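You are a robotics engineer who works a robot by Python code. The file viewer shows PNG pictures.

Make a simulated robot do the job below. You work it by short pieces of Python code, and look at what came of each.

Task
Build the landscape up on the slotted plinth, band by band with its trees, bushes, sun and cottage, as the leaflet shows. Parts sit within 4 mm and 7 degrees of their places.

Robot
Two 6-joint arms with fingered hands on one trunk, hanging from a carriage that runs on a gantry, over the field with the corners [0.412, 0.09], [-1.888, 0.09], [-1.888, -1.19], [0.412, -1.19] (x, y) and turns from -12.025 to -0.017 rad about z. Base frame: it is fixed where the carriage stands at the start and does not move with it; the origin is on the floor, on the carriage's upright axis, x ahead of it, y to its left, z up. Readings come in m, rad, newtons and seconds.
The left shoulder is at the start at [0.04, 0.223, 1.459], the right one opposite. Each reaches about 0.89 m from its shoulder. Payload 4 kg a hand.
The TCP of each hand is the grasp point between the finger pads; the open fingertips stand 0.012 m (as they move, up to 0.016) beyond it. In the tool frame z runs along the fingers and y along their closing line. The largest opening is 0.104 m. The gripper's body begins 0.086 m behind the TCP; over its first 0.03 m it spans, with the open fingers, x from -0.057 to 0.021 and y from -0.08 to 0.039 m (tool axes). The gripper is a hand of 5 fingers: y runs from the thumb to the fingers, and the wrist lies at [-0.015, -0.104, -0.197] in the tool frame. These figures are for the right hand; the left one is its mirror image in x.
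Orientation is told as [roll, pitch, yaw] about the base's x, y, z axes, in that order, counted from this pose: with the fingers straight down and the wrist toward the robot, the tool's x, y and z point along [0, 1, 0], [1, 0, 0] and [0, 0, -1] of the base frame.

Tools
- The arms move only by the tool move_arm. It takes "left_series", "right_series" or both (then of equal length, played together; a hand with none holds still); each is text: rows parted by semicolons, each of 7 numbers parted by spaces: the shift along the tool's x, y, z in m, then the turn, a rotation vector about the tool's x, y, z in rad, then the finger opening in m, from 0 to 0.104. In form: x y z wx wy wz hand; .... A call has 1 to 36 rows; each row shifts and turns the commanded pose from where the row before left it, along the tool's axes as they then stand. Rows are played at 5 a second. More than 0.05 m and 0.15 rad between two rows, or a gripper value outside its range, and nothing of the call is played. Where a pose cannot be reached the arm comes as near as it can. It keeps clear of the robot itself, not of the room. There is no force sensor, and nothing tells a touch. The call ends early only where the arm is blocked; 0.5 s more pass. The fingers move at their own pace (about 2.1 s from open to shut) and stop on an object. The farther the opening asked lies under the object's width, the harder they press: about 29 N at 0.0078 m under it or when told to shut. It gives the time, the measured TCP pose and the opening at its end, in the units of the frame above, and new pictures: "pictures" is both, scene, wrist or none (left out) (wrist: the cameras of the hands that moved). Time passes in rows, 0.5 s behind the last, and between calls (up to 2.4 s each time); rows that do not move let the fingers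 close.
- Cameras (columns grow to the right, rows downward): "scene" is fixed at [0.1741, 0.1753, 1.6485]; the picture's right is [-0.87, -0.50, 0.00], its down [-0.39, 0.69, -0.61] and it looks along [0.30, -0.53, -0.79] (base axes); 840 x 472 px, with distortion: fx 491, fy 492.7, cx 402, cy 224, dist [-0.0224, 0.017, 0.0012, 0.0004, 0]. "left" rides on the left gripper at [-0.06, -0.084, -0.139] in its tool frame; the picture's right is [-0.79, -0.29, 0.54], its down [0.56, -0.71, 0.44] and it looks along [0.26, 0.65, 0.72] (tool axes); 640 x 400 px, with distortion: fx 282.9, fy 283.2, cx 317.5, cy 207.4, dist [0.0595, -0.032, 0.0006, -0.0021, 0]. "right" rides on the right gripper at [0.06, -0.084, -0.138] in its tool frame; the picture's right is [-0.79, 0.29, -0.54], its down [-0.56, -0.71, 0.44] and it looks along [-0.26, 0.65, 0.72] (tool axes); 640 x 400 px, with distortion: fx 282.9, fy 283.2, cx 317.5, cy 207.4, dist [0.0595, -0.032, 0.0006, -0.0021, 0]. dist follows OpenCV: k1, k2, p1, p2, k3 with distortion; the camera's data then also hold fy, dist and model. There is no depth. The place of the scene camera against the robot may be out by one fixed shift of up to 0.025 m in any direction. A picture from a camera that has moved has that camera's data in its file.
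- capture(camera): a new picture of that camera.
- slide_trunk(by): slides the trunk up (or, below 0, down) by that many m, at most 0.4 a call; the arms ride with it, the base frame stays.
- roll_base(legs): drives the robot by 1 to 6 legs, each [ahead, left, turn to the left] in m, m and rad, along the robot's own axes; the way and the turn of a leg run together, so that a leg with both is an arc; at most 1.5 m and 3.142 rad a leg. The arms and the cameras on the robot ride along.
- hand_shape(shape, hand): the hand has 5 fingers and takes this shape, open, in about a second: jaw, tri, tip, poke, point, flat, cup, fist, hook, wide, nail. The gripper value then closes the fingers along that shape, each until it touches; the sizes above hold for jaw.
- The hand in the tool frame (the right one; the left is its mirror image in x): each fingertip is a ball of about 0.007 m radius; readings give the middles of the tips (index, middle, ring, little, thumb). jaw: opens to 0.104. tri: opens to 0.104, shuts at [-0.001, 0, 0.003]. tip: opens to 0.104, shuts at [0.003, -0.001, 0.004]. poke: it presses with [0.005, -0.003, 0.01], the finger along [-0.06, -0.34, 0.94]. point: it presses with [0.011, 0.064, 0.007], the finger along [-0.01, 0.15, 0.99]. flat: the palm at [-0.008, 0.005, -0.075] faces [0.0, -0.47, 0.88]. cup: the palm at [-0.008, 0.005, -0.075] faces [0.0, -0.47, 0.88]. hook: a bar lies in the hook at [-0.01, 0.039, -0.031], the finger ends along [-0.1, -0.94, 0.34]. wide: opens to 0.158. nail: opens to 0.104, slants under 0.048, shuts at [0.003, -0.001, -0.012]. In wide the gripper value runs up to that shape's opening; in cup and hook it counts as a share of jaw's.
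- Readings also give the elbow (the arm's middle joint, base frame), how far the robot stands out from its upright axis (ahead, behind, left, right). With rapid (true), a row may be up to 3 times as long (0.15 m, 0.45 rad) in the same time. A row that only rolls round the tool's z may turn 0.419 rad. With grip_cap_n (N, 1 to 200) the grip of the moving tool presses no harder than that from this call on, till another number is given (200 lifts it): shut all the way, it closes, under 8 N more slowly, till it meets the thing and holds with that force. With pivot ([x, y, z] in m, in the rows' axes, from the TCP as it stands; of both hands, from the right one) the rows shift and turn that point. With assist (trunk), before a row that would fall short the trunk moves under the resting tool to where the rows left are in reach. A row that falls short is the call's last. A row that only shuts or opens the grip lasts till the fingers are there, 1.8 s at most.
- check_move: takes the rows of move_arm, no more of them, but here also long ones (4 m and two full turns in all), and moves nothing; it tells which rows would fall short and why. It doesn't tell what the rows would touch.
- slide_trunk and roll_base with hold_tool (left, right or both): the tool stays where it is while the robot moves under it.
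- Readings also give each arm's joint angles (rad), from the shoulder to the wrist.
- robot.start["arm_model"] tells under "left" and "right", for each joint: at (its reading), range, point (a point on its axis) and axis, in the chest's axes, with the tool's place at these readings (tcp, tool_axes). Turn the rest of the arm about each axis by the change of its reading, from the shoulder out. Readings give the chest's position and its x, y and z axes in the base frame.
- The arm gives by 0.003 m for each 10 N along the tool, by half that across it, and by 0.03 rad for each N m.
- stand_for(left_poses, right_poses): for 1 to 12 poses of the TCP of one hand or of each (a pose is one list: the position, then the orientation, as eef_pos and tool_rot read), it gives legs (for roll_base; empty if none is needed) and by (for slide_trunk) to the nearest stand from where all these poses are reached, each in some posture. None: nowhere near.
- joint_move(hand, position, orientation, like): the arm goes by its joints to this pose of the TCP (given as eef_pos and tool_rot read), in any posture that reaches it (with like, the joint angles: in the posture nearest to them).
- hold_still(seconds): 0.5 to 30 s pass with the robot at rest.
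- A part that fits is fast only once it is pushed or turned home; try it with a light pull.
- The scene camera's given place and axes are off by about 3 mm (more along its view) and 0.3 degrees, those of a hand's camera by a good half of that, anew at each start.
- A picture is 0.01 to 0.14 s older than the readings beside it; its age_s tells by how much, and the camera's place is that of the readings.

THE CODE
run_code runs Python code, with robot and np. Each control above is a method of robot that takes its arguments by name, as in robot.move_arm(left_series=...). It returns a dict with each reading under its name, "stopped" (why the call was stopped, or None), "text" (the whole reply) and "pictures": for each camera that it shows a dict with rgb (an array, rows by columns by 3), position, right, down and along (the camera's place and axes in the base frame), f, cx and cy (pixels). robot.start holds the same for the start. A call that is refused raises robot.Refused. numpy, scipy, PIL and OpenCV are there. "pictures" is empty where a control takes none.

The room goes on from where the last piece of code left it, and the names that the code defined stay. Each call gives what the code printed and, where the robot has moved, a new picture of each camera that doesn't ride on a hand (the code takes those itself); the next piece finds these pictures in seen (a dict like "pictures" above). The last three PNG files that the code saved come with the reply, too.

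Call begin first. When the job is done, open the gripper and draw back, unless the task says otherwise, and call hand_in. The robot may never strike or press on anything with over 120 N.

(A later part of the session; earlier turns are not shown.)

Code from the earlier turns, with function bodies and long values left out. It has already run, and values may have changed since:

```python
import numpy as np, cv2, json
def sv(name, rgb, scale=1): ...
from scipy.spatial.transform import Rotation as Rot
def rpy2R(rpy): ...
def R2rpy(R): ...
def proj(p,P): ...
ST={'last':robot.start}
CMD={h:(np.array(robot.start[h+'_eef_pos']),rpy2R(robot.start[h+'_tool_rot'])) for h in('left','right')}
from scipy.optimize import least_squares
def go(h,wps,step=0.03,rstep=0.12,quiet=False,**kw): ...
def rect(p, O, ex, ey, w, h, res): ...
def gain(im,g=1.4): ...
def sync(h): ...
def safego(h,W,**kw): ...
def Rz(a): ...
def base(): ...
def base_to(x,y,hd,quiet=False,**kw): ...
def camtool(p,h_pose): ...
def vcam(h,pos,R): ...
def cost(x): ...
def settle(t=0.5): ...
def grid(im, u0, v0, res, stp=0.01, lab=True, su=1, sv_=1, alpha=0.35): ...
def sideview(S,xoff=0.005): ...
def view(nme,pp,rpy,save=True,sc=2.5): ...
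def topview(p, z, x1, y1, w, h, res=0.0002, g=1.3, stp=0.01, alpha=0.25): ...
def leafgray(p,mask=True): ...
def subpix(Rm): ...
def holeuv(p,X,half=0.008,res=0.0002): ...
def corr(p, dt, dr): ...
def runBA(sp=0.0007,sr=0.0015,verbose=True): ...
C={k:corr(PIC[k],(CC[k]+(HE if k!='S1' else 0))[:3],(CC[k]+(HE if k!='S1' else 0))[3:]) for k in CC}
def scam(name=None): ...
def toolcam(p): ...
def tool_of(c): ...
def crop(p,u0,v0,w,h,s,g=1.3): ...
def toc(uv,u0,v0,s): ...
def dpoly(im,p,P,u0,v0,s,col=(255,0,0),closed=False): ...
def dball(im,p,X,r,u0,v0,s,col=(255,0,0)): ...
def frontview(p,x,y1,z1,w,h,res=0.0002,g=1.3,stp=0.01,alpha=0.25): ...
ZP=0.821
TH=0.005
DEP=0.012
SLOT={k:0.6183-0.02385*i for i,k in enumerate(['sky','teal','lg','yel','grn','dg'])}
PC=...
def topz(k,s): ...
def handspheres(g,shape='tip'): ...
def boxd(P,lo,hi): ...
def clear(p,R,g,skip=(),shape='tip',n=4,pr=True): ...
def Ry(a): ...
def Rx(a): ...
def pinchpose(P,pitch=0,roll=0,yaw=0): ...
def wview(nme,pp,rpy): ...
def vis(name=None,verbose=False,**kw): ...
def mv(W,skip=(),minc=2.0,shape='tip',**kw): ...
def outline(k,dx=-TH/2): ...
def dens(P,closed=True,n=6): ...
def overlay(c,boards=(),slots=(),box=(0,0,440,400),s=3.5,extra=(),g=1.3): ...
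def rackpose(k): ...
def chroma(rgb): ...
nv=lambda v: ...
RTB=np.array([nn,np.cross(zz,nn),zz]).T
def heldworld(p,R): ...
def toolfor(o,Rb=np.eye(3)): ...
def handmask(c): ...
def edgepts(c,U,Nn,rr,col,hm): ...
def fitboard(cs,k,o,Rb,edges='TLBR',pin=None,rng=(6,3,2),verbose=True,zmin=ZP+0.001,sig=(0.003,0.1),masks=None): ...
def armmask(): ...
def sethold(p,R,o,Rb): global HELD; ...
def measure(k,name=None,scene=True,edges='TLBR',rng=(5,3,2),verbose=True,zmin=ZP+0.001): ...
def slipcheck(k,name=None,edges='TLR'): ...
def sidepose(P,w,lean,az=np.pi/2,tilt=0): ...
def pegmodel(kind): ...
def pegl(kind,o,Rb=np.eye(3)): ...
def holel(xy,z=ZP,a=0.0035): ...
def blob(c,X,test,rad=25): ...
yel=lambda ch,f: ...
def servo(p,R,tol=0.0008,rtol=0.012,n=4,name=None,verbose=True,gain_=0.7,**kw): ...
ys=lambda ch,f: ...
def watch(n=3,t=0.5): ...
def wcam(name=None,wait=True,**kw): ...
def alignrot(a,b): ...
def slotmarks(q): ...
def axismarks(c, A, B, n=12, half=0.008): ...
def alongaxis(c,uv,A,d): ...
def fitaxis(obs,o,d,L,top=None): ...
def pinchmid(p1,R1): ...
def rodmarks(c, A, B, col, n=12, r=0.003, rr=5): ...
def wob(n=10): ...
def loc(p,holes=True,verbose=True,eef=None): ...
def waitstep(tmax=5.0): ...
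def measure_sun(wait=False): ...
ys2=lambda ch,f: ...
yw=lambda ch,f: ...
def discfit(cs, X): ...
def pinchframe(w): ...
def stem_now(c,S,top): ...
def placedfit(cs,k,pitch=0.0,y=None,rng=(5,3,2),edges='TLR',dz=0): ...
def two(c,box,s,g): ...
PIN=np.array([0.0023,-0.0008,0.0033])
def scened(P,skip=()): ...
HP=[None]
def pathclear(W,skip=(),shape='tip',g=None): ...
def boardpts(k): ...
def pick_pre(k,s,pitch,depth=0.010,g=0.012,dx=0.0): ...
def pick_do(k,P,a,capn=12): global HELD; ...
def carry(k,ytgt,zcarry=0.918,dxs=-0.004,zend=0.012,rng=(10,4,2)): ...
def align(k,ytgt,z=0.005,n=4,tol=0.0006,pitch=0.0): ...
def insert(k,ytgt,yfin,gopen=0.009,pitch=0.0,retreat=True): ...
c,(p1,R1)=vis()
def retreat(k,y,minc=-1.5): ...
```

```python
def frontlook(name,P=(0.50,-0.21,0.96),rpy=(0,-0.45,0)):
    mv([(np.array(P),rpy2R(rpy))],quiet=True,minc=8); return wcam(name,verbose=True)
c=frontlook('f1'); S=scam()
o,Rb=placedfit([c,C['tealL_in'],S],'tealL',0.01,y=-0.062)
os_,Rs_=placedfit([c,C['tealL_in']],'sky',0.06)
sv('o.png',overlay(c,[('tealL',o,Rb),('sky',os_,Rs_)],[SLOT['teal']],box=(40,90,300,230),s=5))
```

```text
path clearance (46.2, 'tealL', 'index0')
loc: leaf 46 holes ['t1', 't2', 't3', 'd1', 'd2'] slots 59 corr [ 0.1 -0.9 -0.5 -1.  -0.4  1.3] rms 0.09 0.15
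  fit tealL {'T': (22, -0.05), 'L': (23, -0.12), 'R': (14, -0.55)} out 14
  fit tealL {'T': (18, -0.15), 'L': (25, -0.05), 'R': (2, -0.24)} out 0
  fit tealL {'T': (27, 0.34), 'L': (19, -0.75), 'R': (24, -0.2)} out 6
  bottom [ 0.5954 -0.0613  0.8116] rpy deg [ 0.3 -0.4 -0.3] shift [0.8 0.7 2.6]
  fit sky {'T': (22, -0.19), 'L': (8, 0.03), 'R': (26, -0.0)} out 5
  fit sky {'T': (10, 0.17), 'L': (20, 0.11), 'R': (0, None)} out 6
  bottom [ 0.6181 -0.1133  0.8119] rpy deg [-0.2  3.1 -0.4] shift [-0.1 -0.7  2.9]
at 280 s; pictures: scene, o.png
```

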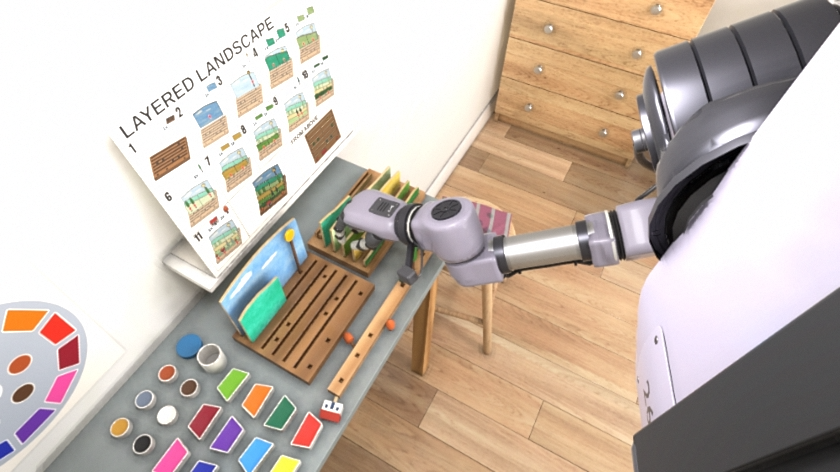

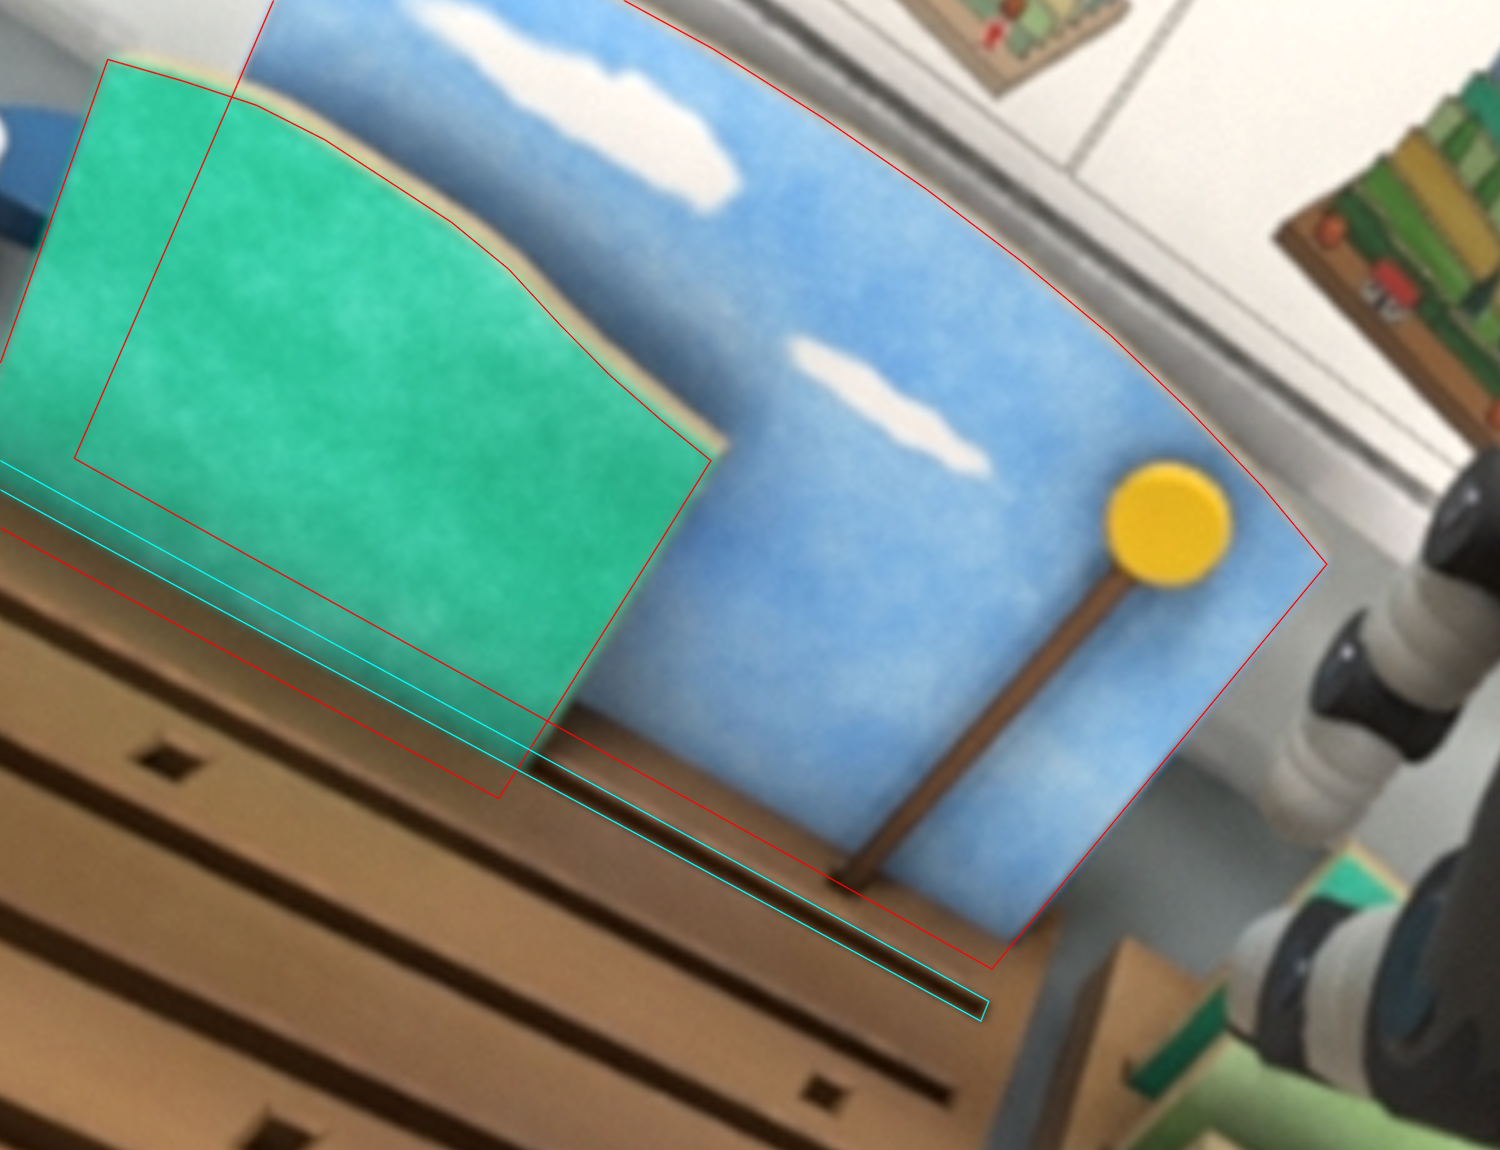

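```python
ZR=0.8067; DZ=0.0023
def outline(k,dx=-TH/2):
    v=PC[k]; s=np.linspace(v['L']/2,-v['L']/2,11); top=v['top']-v.get('dz',0)
    return np.array([[dx,a,b-ZR] for a,b in zip(s,top)]+[[dx,-v['L']/2,0],[dx,v['L']/2,0]])
def rackpose(k): return (k,np.array([*PC[k]['pos'],ZR]),np.eye(3))
def markplaced(k):
    if 'dz' not in PC[k]: PC[k]['top']=PC[k]['top']+DZ; PC[k]['dz']=DZ
for k in PC:
    if k!='sky': PC[k]['L']=0.0994
markplaced('sky'); markplaced('tealL'); PC['tealL']['pos']=np.array([SLOT['teal'],-0.0619]); PC['tealL']['lean']=0.0; PC['sky']['lean']=np.radians(3.2)
def options(k,ss,pitches,depth=0.009,swing=3):
    for s in ss:
        for pt in pitches:
            v=PC[k]; z=float(topz(k,s))-depth
            a_=clear(*pinchpose([v['pos'][0],v['pos'][1]+s,z],np.radians(pt)),0.010,skip=[k],pr=False)[0]
            b_=[clear(*pinchpose([v['dest'][0],v['dest'][1]+s,z+DZ],np.radians(pt+swing)),g,skip=[k],pr=False)[0] for g in(-0.002,0.008)]
            print(s,pt,'pick',a_,'hold',b_[0],'open',b_[1])
options('tealR',[0.038,0.025,0.0,-0.04],[-10,-15,-20])
```

```text
0.038 -10 pick (-4.3, 'lgL', 'thumb0') hold (1.2, 'sky', 'index1') open (-2.0, 'sky', 'index1')
0.038 -15 pick (-6.0, 'lgL', 'thumb0') hold (4.8, 'tealL', 'thumb0') open (1.8, 'sky', 'index1')
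0.038 -20 pick (-7.1, 'lgL', 'thumb0') hold (4.9, 'tealL', 'thumb0') open (4.5, 'tealL', 'thumb0')
0.025 -10 pick (-6.1, 'lgL', 'thumb0') hold (0.2, 'sun', 'middle1') open (-2.2, 'sky', 'index1')
0.025 -15 pick (-7.9, 'lgL', 'thumb0') hold (0.2, 'sun', 'middle1') open (0.2, 'sun', 'middle1')
0.025 -20 pick (-9.9, 'lgL', 'thumb0') hold (1.5, 'sun', 'middle1') open (1.5, 'sun', 'middle1')
0.0 -10 pick (-9.6, 'lgL', 'thumb0') hold (-7.1, 'sun', 'middle2') open (-7.1, 'sun', 'middle2')
0.0 -15 pick (-9.5, 'lgL', 'thumb0') hold (-4.9, 'sun', 'middle1') open (-5.9, 'sun', 'index1')
0.0 -20 pick (-10.2, 'lgL', 'thumb0') hold (-2.6, 'sun', 'middle1') open (-5.1, 'sun', 'index1')
-0.04 -10 pick (-9.7, 'lgL', 'thumb0') hold (0.3, 'sky', 'index1') open (-2.9, 'sky', 'index1')
-0.04 -15 pick (-9.5, 'lgL', 'thumb0') hold (4.0, 'sky', 'index1') open (0.9, 'sky', 'index1')
-0.04 -20 pick (-10.2, 'lgL', 'thumb0') hold (7.9, 'sky', 'index1') open (4.2, 'sky', 'index0')
at 280 s; pictures: none, as the robot has not moved
```

```python
def pick_do(k,P,a,capn=12,dx1=None):
    if dx1 is not None:
        Pm=P+[dx1,0,0.008]; mv([pinchpose(Pm,a)],skip=[k],step=0.005,minc=-1.5,quiet=True)
    mv([pinchpose(P,a)+(None,3)],skip=[k],step=0.005,minc=-2.0,quiet=True); c=servo(*pinchpose(P,a),n=2,tol=0.0012)
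    r=go('right',[(None,None,0.0,4)],grip_cap_n=capn,quiet=True); c,(p1,R1)=vis(); CMD['right']=(p1,R1); r=ST['last']; print(r['right_opening'],r['right_fingertips'][0],r['right_fingertips'][4],'pinch',pinchmid(p1,R1))
    foot=np.array([*PC[k]['pos'],ZR]); pm=pinchmid(p1,R1); Rb=Ry(np.clip((pm[0]+0.0006-foot[0])/(pm[2]-0.813),-0.07,0.07)); sethold(p1,R1,foot,Rb)
    im0=overlay(c,[(k,foot,Rb)],box=(130,215,280,150),s=4)
    dxx=np.clip(foot[0]-pm[0],-0.002,0.002)
    go('right',[(p1+[dxx,0,0.002],None,None,2),(p1+[dxx,0,0.012],None,None,4),(p1+[dxx,0,0.028],None,None,4)],quiet=True)
    c,(p1,R1)=vis(); print('lag',np.round((p1-CMD['right'][0])*1000,1)); CMD['right']=(p1,R1); o,Rb=heldworld(p1,R1); r=ST['last']; print(r['right_opening'],r['right_fingertips'][0],r['right_fingertips'][4])
    sv('pick.png',np.vstack([im0,overlay(c,[(k,o,Rb)],box=(130,215,280,150),s=4)]))
P,a=pick_pre('tealR',0.038,-13,depth=0.0085,g=0.010,dx=0.0038)
```

```text
grip [ 0.6028 -0.2602  0.8901] [(-2.0, 'lgL', 'thumb0'), (20.8, 'ledge', 'index1'), (21.9, 'leaflet', 'index2'), (36.8, 'grnL', 'thumb0')]
path clearance (8.9, 'tealR', 'thumb0')
right t=282.6 pos [ 0.6029 -0.2628  0.921 ] rpy [ 0.12  -0.236 -0.478] open 0.0077 err [ 1.3 -0.2 -0.7] [-0.     0.004 -0.   ] stopped None
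 servo 0 err mm [ 0.1 -0.2  0.3] mrad [ 1.1  2.6 -2. ]
at 284 s; pictures: scene, pre.png
```

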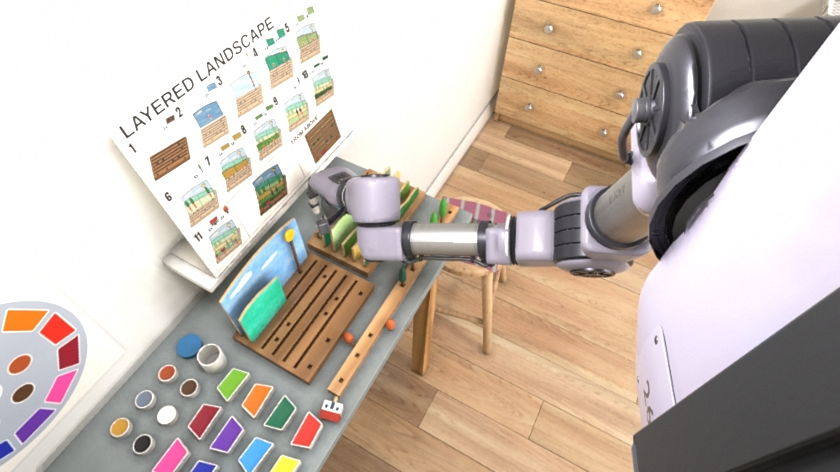

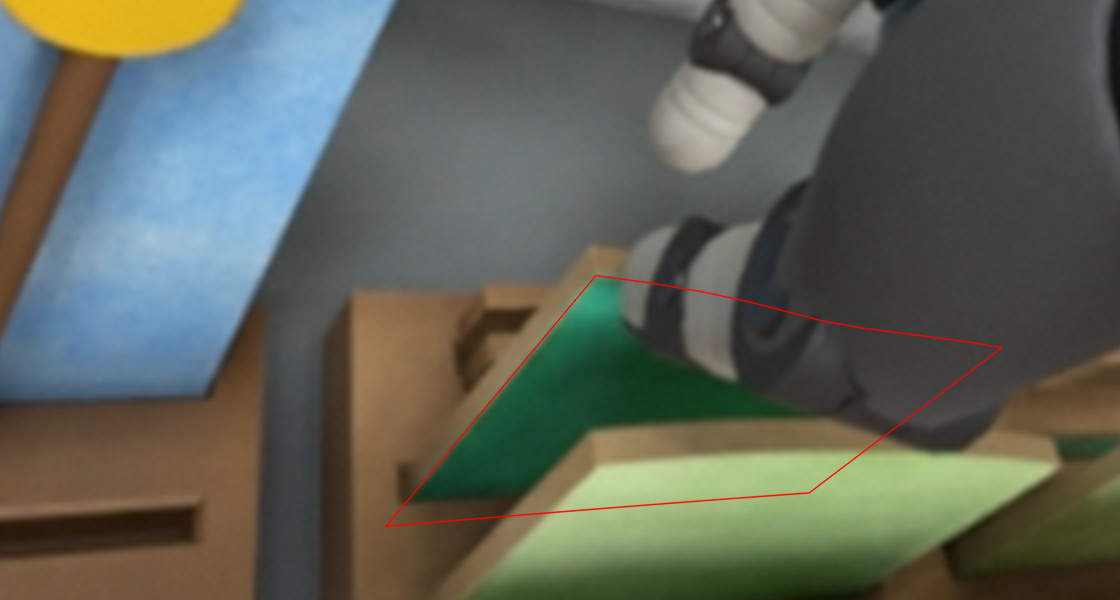

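```python
pick_do('tealR',P,a,dx1=-0.0028)
```

```text
path clearance (0.9, 'lgL', 'thumb0')
path clearance (-2.0, 'lgL', 'thumb0')
 servo 0 err mm [-0.1  0.7  0.6] mrad [ 0.5  2.3 -2.2]
0.0005 [0.0062, 0.0059, 0.0045] [-0.0007, -0.0067, 0.0031] pinch [ 0.6032 -0.2592  0.8902]
lag [-0.  -0.  -0.5]
0.0 [0.0062, 0.0059, 0.0045] [0.0003, -0.0081, 0.0029]
at 292 s; pictures: scene, pick.png
```

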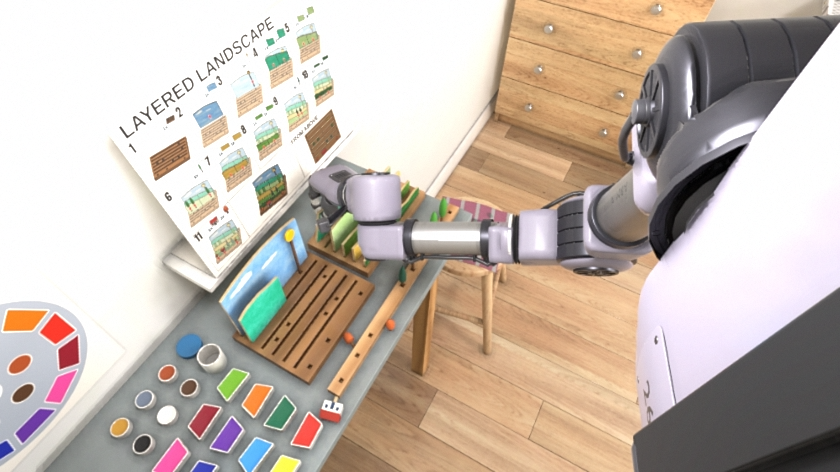

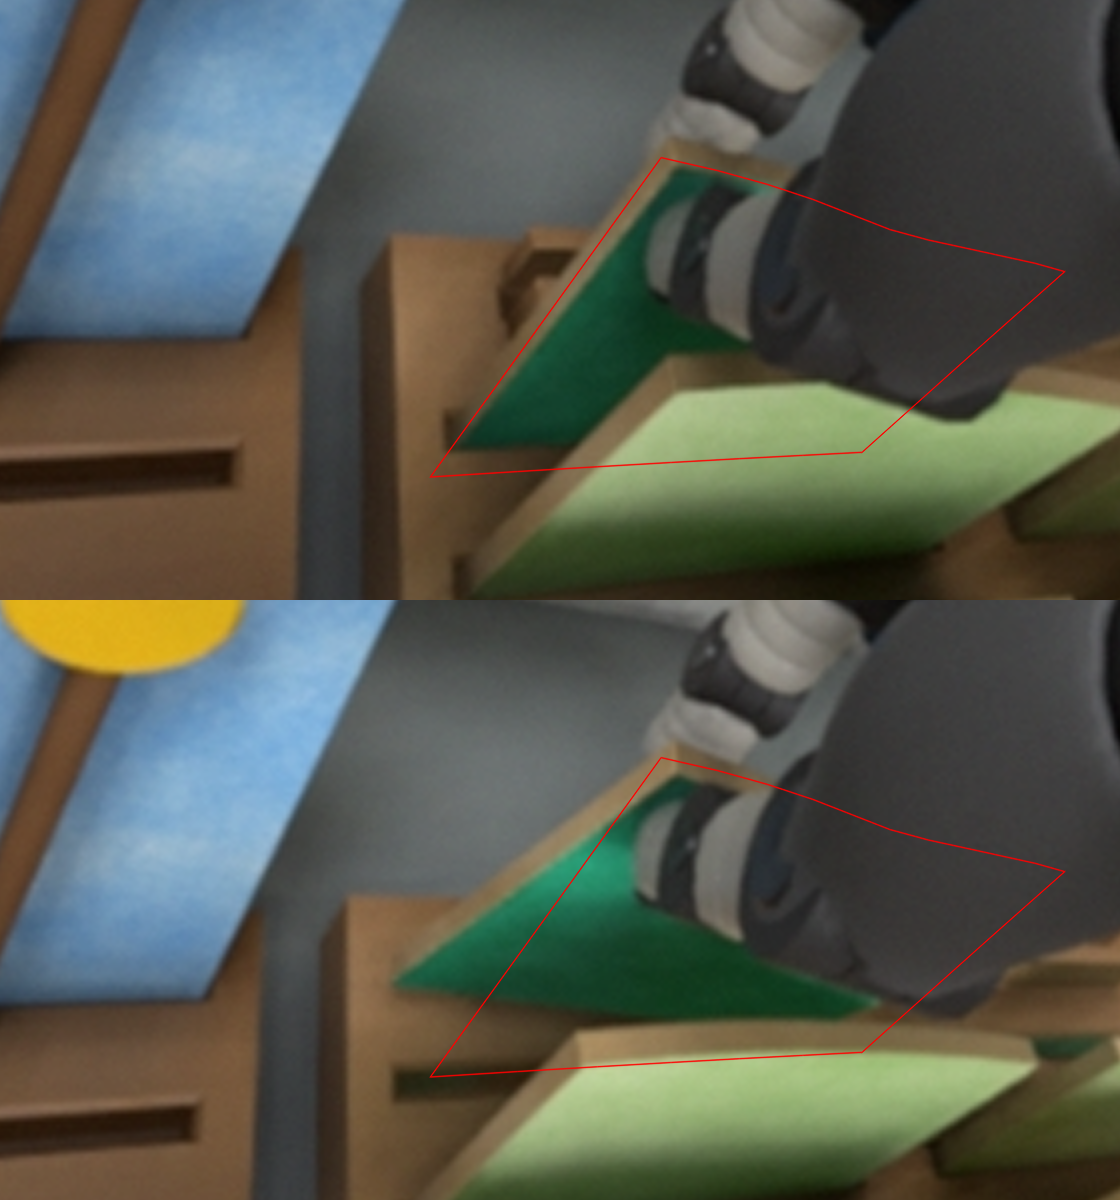

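```python
import inspect
c,(p1,R1)=vis('tr0',verbose=True); sc=scam()
print(p1,R2rpy(R1),pinchmid(p1,R1))
o,Rb=heldworld(p1,R1)
sv('a.png',overlay(c,[('tealR',o,Rb)],box=(60,150,400,250),s=3.5))
sv('b.png',gain(sc['rgb'],1.3) if False else sc['rgb'])
u=proj(sc,np.array([0.6,-0.3,0.87]))[0]; print(u)
sv('c.png',overlay(sc,[('tealR',o,Rb)],box=(int(u[0])-80,int(u[1])-60,160,120),s=7))
```

```text
loc: leaf 24 holes [] slots 6 corr [-0.4  0.4 -1.  -0.8  0.2  0.2] rms 0.11 0.1
[ 0.5993 -0.2617  0.9212] [ 0.1217 -0.2359 -0.481 ] [ 0.6007 -0.2583  0.9178]
[335.6235 214.0323]
at 292 s; pictures: scene, a.png, b.png, c.png
```

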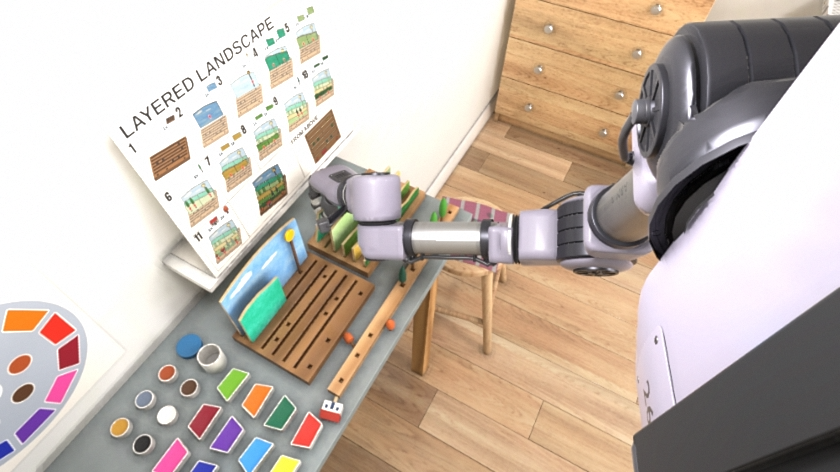

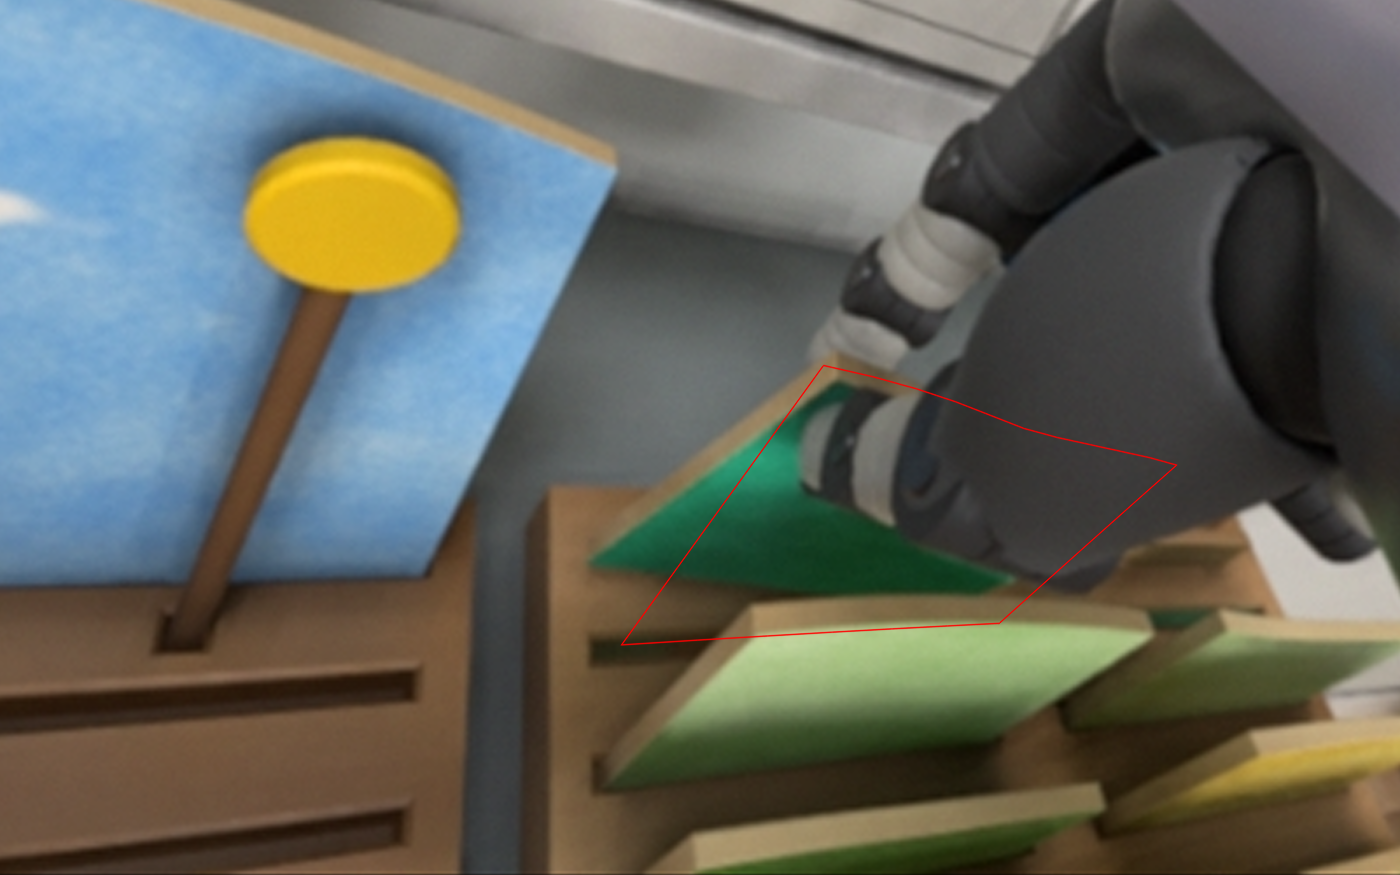

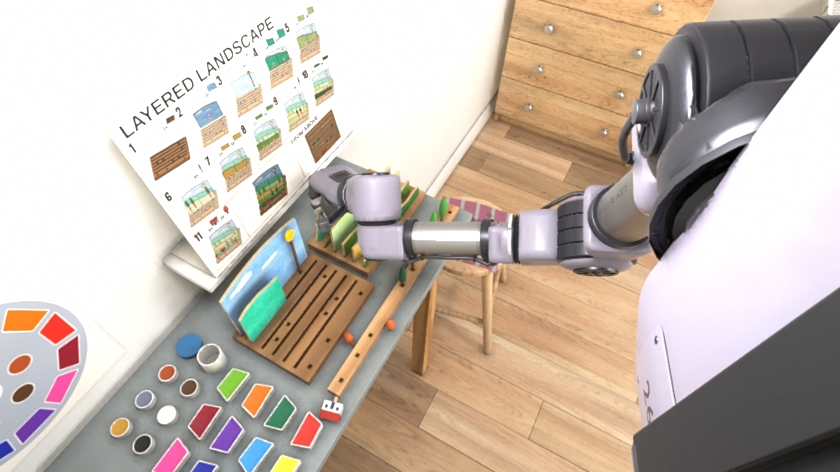

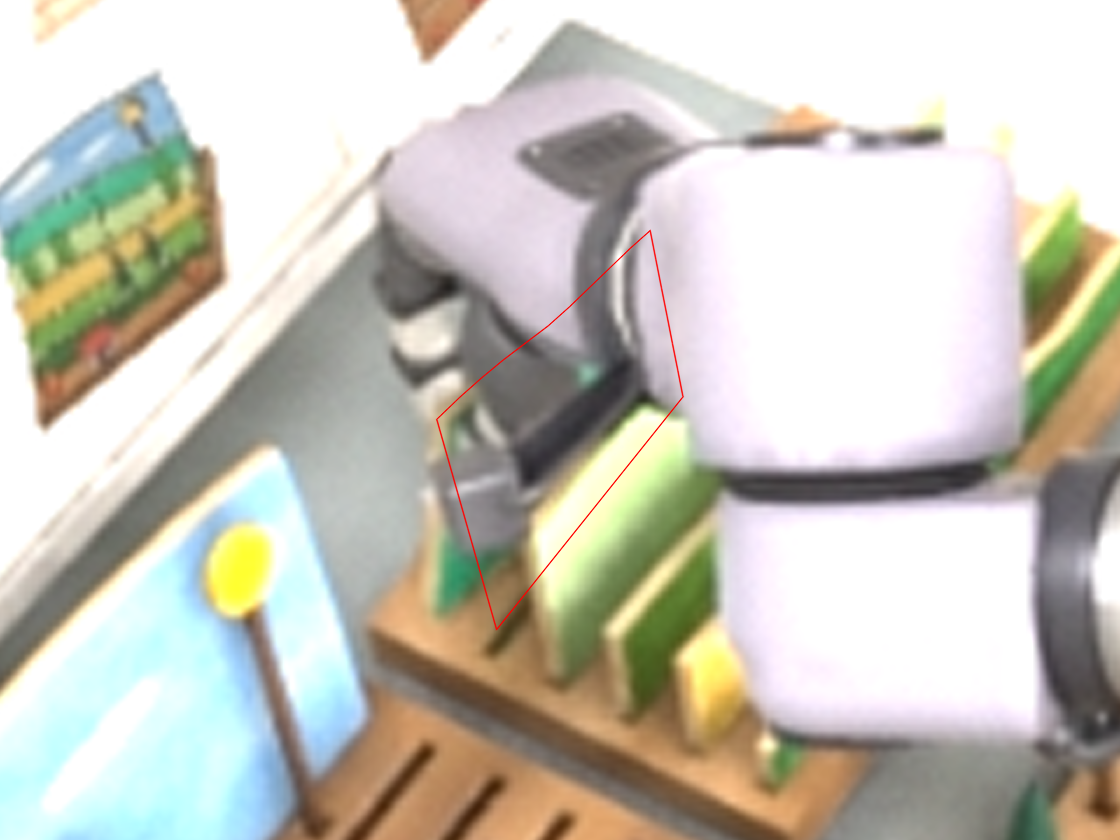

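```python
k='tealR'
O=outline(k)
uw={'BL':(228.6,311.4),'TL':(299.4,259.1)}; us={'BL':(318.0,241.6)}
def f(x):
    Rb_=Rot.from_rotvec(x[3:]).as_matrix(); o_=x[:3]
    BL=o_+Rb_@O[12]; TL=o_+Rb_@O[0]; BR=o_+Rb_@O[11]
    r=list(proj(c,BL)[0]-uw['BL'])+list(proj(c,TL)[0]-uw['TL'])+list(proj(sc,BL)[0]-us['BL'])
    a,b=proj(c,BL)[0],proj(c,BR)[0]; d=(b-a)/np.linalg.norm(b-a); q=np.array([820/3.5+60,592/3.5+150])-a; r.append(d[0]*q[1]-d[1]*q[0])
    r.append((Rb_.T@(pinchmid(p1,R1)-o_))[0]/0.0005)
    r.append((Rb_@[0,1,0])[0]/0.05)
    return r
s=least_squares(f,np.r_[o,0,0,0],x_scale=[1e-3]*3+[1e-2]*3); o2=s.x[:3]; Rb2=Rot.from_rotvec(s.x[3:]).as_matrix(); print(o2,np.degrees(Rot.from_matrix(Rb2).as_euler('xyz')),np.round(s.fun,2))
o2,Rb2=fitboard([c,sc],k,o2,Rb2,pin=p1+R1@PIN,masks=armmask(),rng=(3,2),sig=(0.0015,0.06),edges='LBT')
print('corners',o2+O[[0,10,11,12]]@Rb2.T,'pinch in board',Rb2.T@(pinchmid(p1,R1)-o2))
sv('a.png',overlay(c,[('tealR',o2,Rb2)],box=(160,200,300,160),s=5))
sv('c.png',overlay(sc,[('tealR',o2,Rb2)],box=(int(u[0])-80,int(u[1])-60,160,120),s=7))
```

```text
[ 0.6093 -0.2922  0.8302] [ 5.8163 -7.4734 -4.9785] [ 0.13  0.46  0.1  -0.01 -0.67  0.53  0.41  0.    1.46]
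  fit tealR {'L': (24, -0.01), 'B': (17, -0.02), 'T': (0, None)} out 4
  fit tealR {'L': (3, 0.04), 'B': (0, None), 'T': (0, None)} out 0
  bottom [ 0.609  -0.2908  0.83  ] rpy deg [ 6.4 -7.5 -6.2] shift [0.2 0.8 0. ]
corners [[ 0.5979 -0.2504  0.9276]
 [ 0.5916 -0.3468  0.8964]
 [ 0.602  -0.3397  0.8242]
 [ 0.6112 -0.2413  0.8352]] pinch in board [-0.0002  0.041   0.0845]
at 292 s; pictures: a.png, c.png
```

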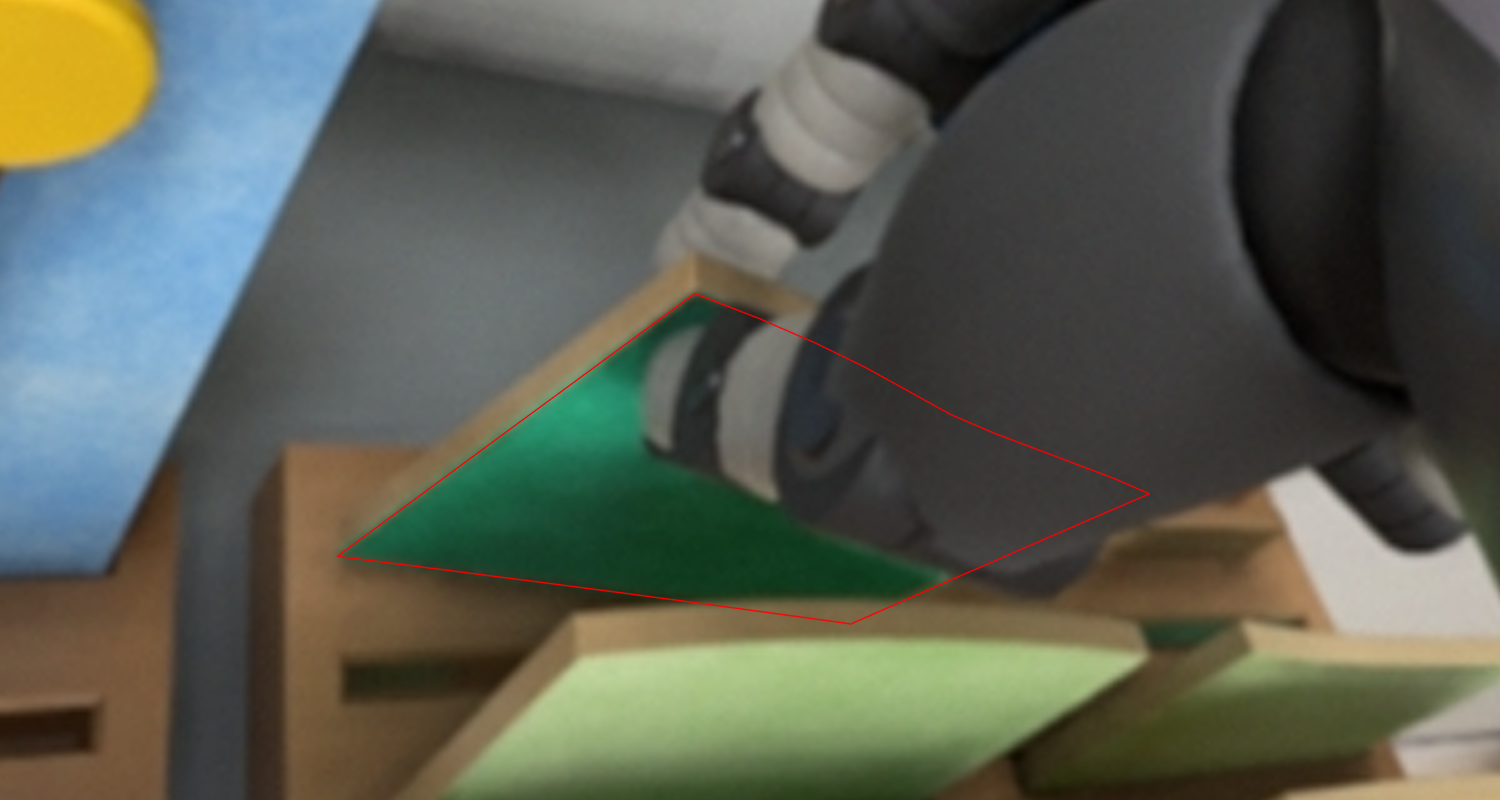

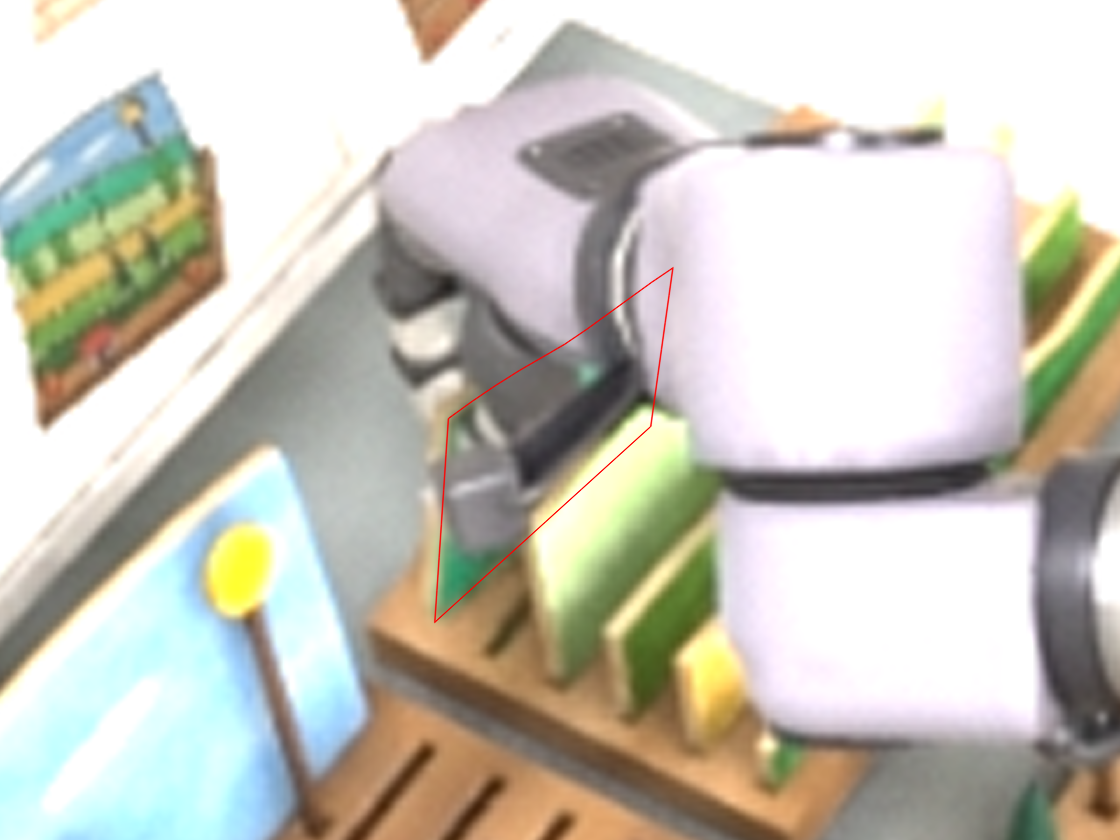

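```python
sethold(p1,R1,o2,Rb2); CMD['right']=(p1,R1); PC[k]['pos']=None; HP[0]=boardpts(k)
for pt in (0,-2,-4,-6):
    for z in (ZP+0.003,ZP-0.005,ZP-0.012):
        p,R=toolfor([0.5944,-0.162,z],Ry(np.radians(pt))); print(pt,round(z,3),clear(p,R,-0.002,skip=[k],pr=False)[:2],clear(p,R,0.008,skip=[k],pr=False)[:1])
robot.hold_still(seconds=2.0)
c,o,Rb=measure(k,rng=(4,2),edges='LBT')
sv('a.png',overlay(c,[('tealR',o,Rb)],box=(160,200,300,160),s=5))
```

```text
0 0.824 [(-0.4, 'sky', 'middle1'), (4.8, 'tealL', 'thumb0')] [(-2.6, 'sky', 'index1')]
0 0.816 [(-0.8, 'sky', 'middle1'), (3.1, 'tealL', 'thumb0')] [(-3.1, 'sky', 'index1')]
0 0.809 [(-1.2, 'sky', 'middle1'), (3.0, 'tealL', 'thumb0')] [(-3.5, 'sky', 'index1')]
-2 0.824 [(3.9, 'sky', 'middle1'), (5.3, 'tealL', 'index0')] [(1.8, 'sky', 'index1')]
-2 0.816 [(2.6, 'tealL', 'index0'), (3.5, 'sky', 'middle1')] [(1.4, 'sky', 'index1')]
-2 0.809 [(2.6, 'tealL', 'index0'), (3.1, 'sky', 'middle1')] [(1.0, 'sky', 'index1')]
-4 0.824 [(5.0, 'tealL', 'index0'), (8.2, 'sky', 'middle1')] [(6.3, 'sky', 'index1')]
-4 0.816 [(2.1, 'tealL', 'index0'), (7.8, 'sky', 'middle1')] [(4.3, 'tealL', 'index0')]
-4 0.809 [(2.1, 'tealL', 'index0'), (7.4, 'sky', 'middle1')] [(4.3, 'tealL', 'index0')]
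-6 0.824 [(5.1, 'tealL', 'index0'), (12.6, 'sky', 'middle1')] [(6.9, 'tealL', 'index0')]
-6 0.816 [(2.1, 'tealL', 'index0'), (12.1, 'sky', 'middle1')] [(3.6, 'tealL', 'index0')]
-6 0.809 [(2.1, 'tealL', 'index0'), (11.7, 'sky', 'middle1')] [(3.6, 'tealL', 'index0')]
loc: leaf 24 holes [] slots 6 corr [-0.4  0.4 -1.  -0.8  0.2  0.3] rms 0.11 0.1
  fit tealR {'L': (24, 0.0), 'B': (16, 0.01), 'T': (0, None)} out 4
  fit tealR {'L': (3, 0.05), 'B': (0, None), 'T': (0, None)} out 0
  bottom [ 0.6089 -0.2909  0.8301] rpy deg [ 6.4 -7.5 -6.5] shift [-0.  -0.1  0. ]
at 295 s; pictures: scene, a.png
```

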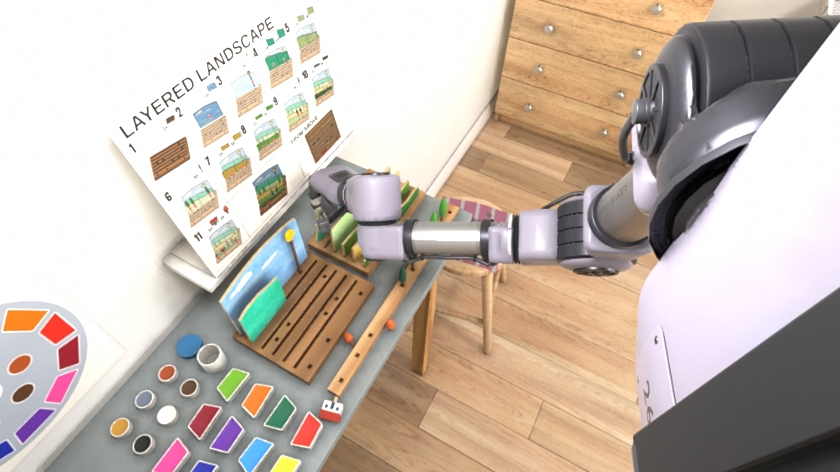

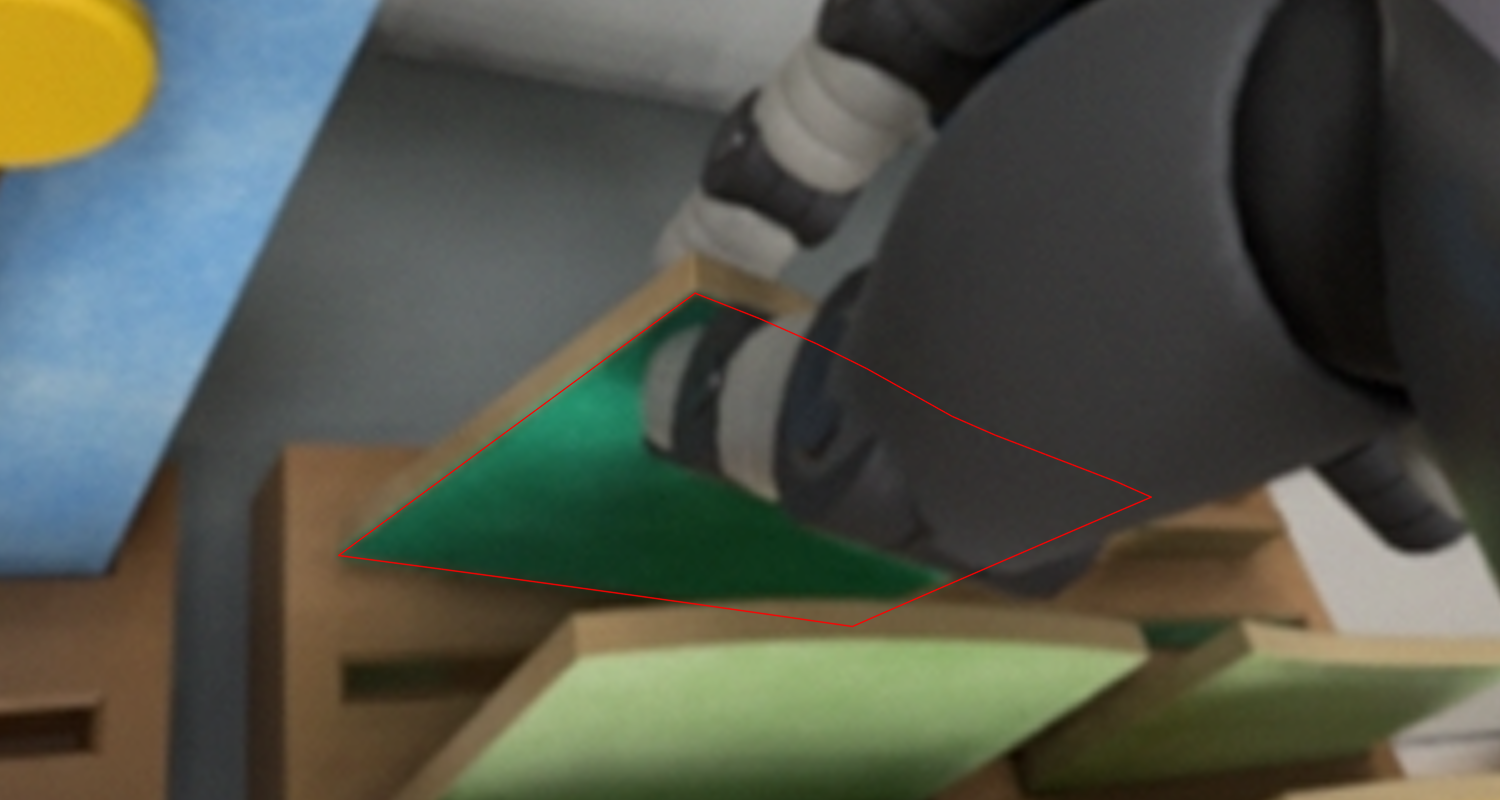

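```python
p,R=CMD['right']
go('right',[(p+[0,0,0.012],None,None,5)],quiet=True)
c,(p1,R1)=vis(); o0,Rb0=heldworld(p1,R1); print(o0)
c,o,Rb=measure(k,rng=(8,4,2),edges='LBT')
r=ST['last']; print(r['right_opening'],r['right_fingertips'])
sv('a.png',overlay(c,[('tealR',o0,Rb0),('tealR',o,Rb)],box=(160,200,300,160),s=5))
```

```text
[ 0.6098 -0.2905  0.8419]
loc: leaf 25 holes [] slots 6 corr [-0.4  0.6 -0.9 -1.7  0.3  1.3] rms 0.12 0.17
  fit tealR {'L': (23, -0.01), 'B': (27, -0.01), 'T': (0, None)} out 0
  fit tealR {'L': (4, 0.55), 'B': (0, 0.95), 'T': (0, None)} out 1
  bottom [ 0.6114 -0.2911  0.8425] rpy deg [ 5.6 -7.4 -2.5] shift [-0.1 -0.1  0.3]
0.0004 [[0.0062, 0.0059, 0.0045], [-0.0101, -0.002, -0.0578], [-0.027, -0.0047, -0.0646], [-0.042, -0.0067, -0.0698], [-0.0006, -0.0087, 0.0035]]
at 297 s; pictures: scene, a.png
```

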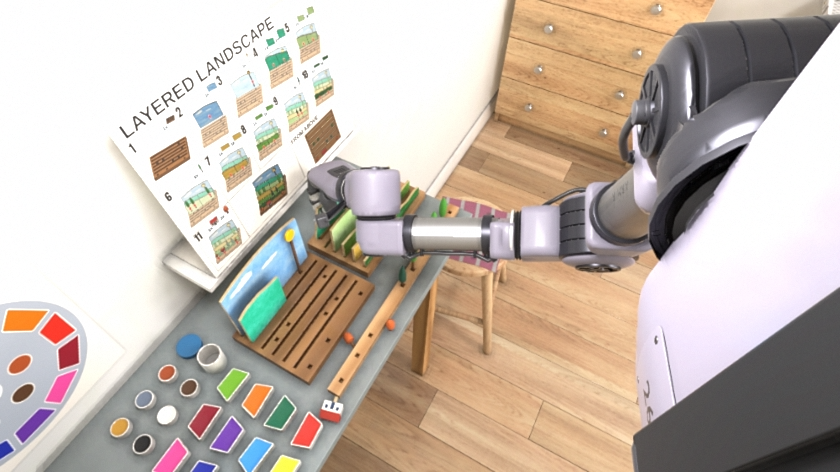

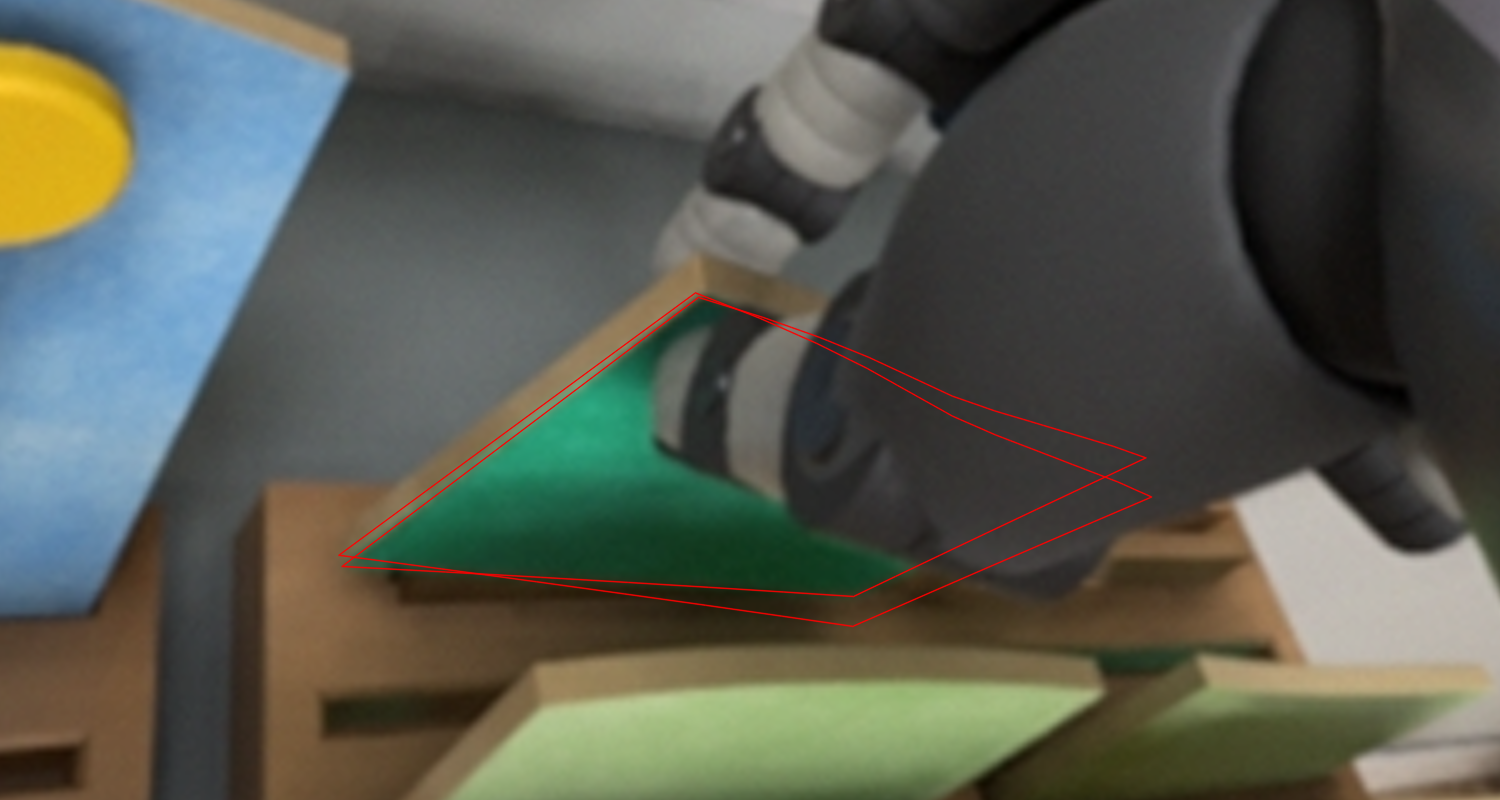

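```python
def carry2(k,ytgt,zcarry=0.918,dxs=-0.004,zend=0.012,pitch=0.0,xmax=0.583,dry=False,step=0.014):
    x=PC[k]['dest'][0]; p,R=CMD['right']; o,Rb=heldworld(p,R); Rt=Ry(pitch)
    W=[(p+[0,0,zcarry-o[2]],None)]
    W+=[toolfor([min(x+dxs,xmax),(o[1]*3+ytgt)/4,zcarry],Rt),toolfor([min(x+dxs,xmax),ytgt,zcarry],Rt),toolfor([x+dxs,ytgt,ZP+zend],Rt)]
    if dry:
        for i in range(len(W)): print(i,pathclear(W[:i+1]))
        return W
    mv(W,step=step,minc=1.0,quiet=True)
W=carry2(k,-0.167,pitch=np.radians(-3),dry=True)
```

```text
0 (18.4, 'rack', 'held')
1 (18.4, 'rack', 'held')
2 (16.9, 'tealL', 'held')
3 (3.4, 'tealL', 'held')
at 297 s; pictures: none, as the robot has not moved
```

```python
carry2(k,-0.166,pitch=np.radians(-3),dxs=-0.012,zend=0.012)
c,(p1,R1)=vis(); o0,Rb0=heldworld(p1,R1); print(o0)
c,o,Rb=measure(k,rng=(8,4,2),edges='LBTR')
r=ST['last']; print(r['right_opening'],r['right_fingertips'])
sv('a.png',overlay(c,[('tealR',o,Rb)],[0.5944],box=(130,200,300,160),s=5))
sc=scam(); u=proj(sc,np.array([0.59,-0.16,0.86]))[0]
sv('c.png',overlay(sc,[('tealR',o,Rb)],box=(int(u[0])-80,int(u[1])-60,160,120),s=7))
```

```text
path clearance (8.1, 'tealL', 'held')
[ 0.5827 -0.1678  0.8323]
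loc: leaf 12 holes ['t1', 't2', 't3'] slots 32 corr [ 0.5  0.3 -1.1 -0.2  0.1  1.5] rms 0.11 0.17
  fit tealR {'L': (24, -0.04), 'B': (27, -0.0), 'T': (0, None), 'R': (4, -0.1)} out 0
  bottom [ 0.5828 -0.1585  0.829 ] rpy deg [ 5.2 -4.6 -2.2] shift [-1.   2.  -0.2]
0.0004 [[0.0062, 0.0059, 0.0045], [-0.0101, -0.002, -0.0578], [-0.027, -0.0047, -0.0646], [-0.042, -0.0067, -0.0698], [-0.0003, -0.0078, 0.0037]]
at 304 s; pictures: scene, a.png, c.png
```

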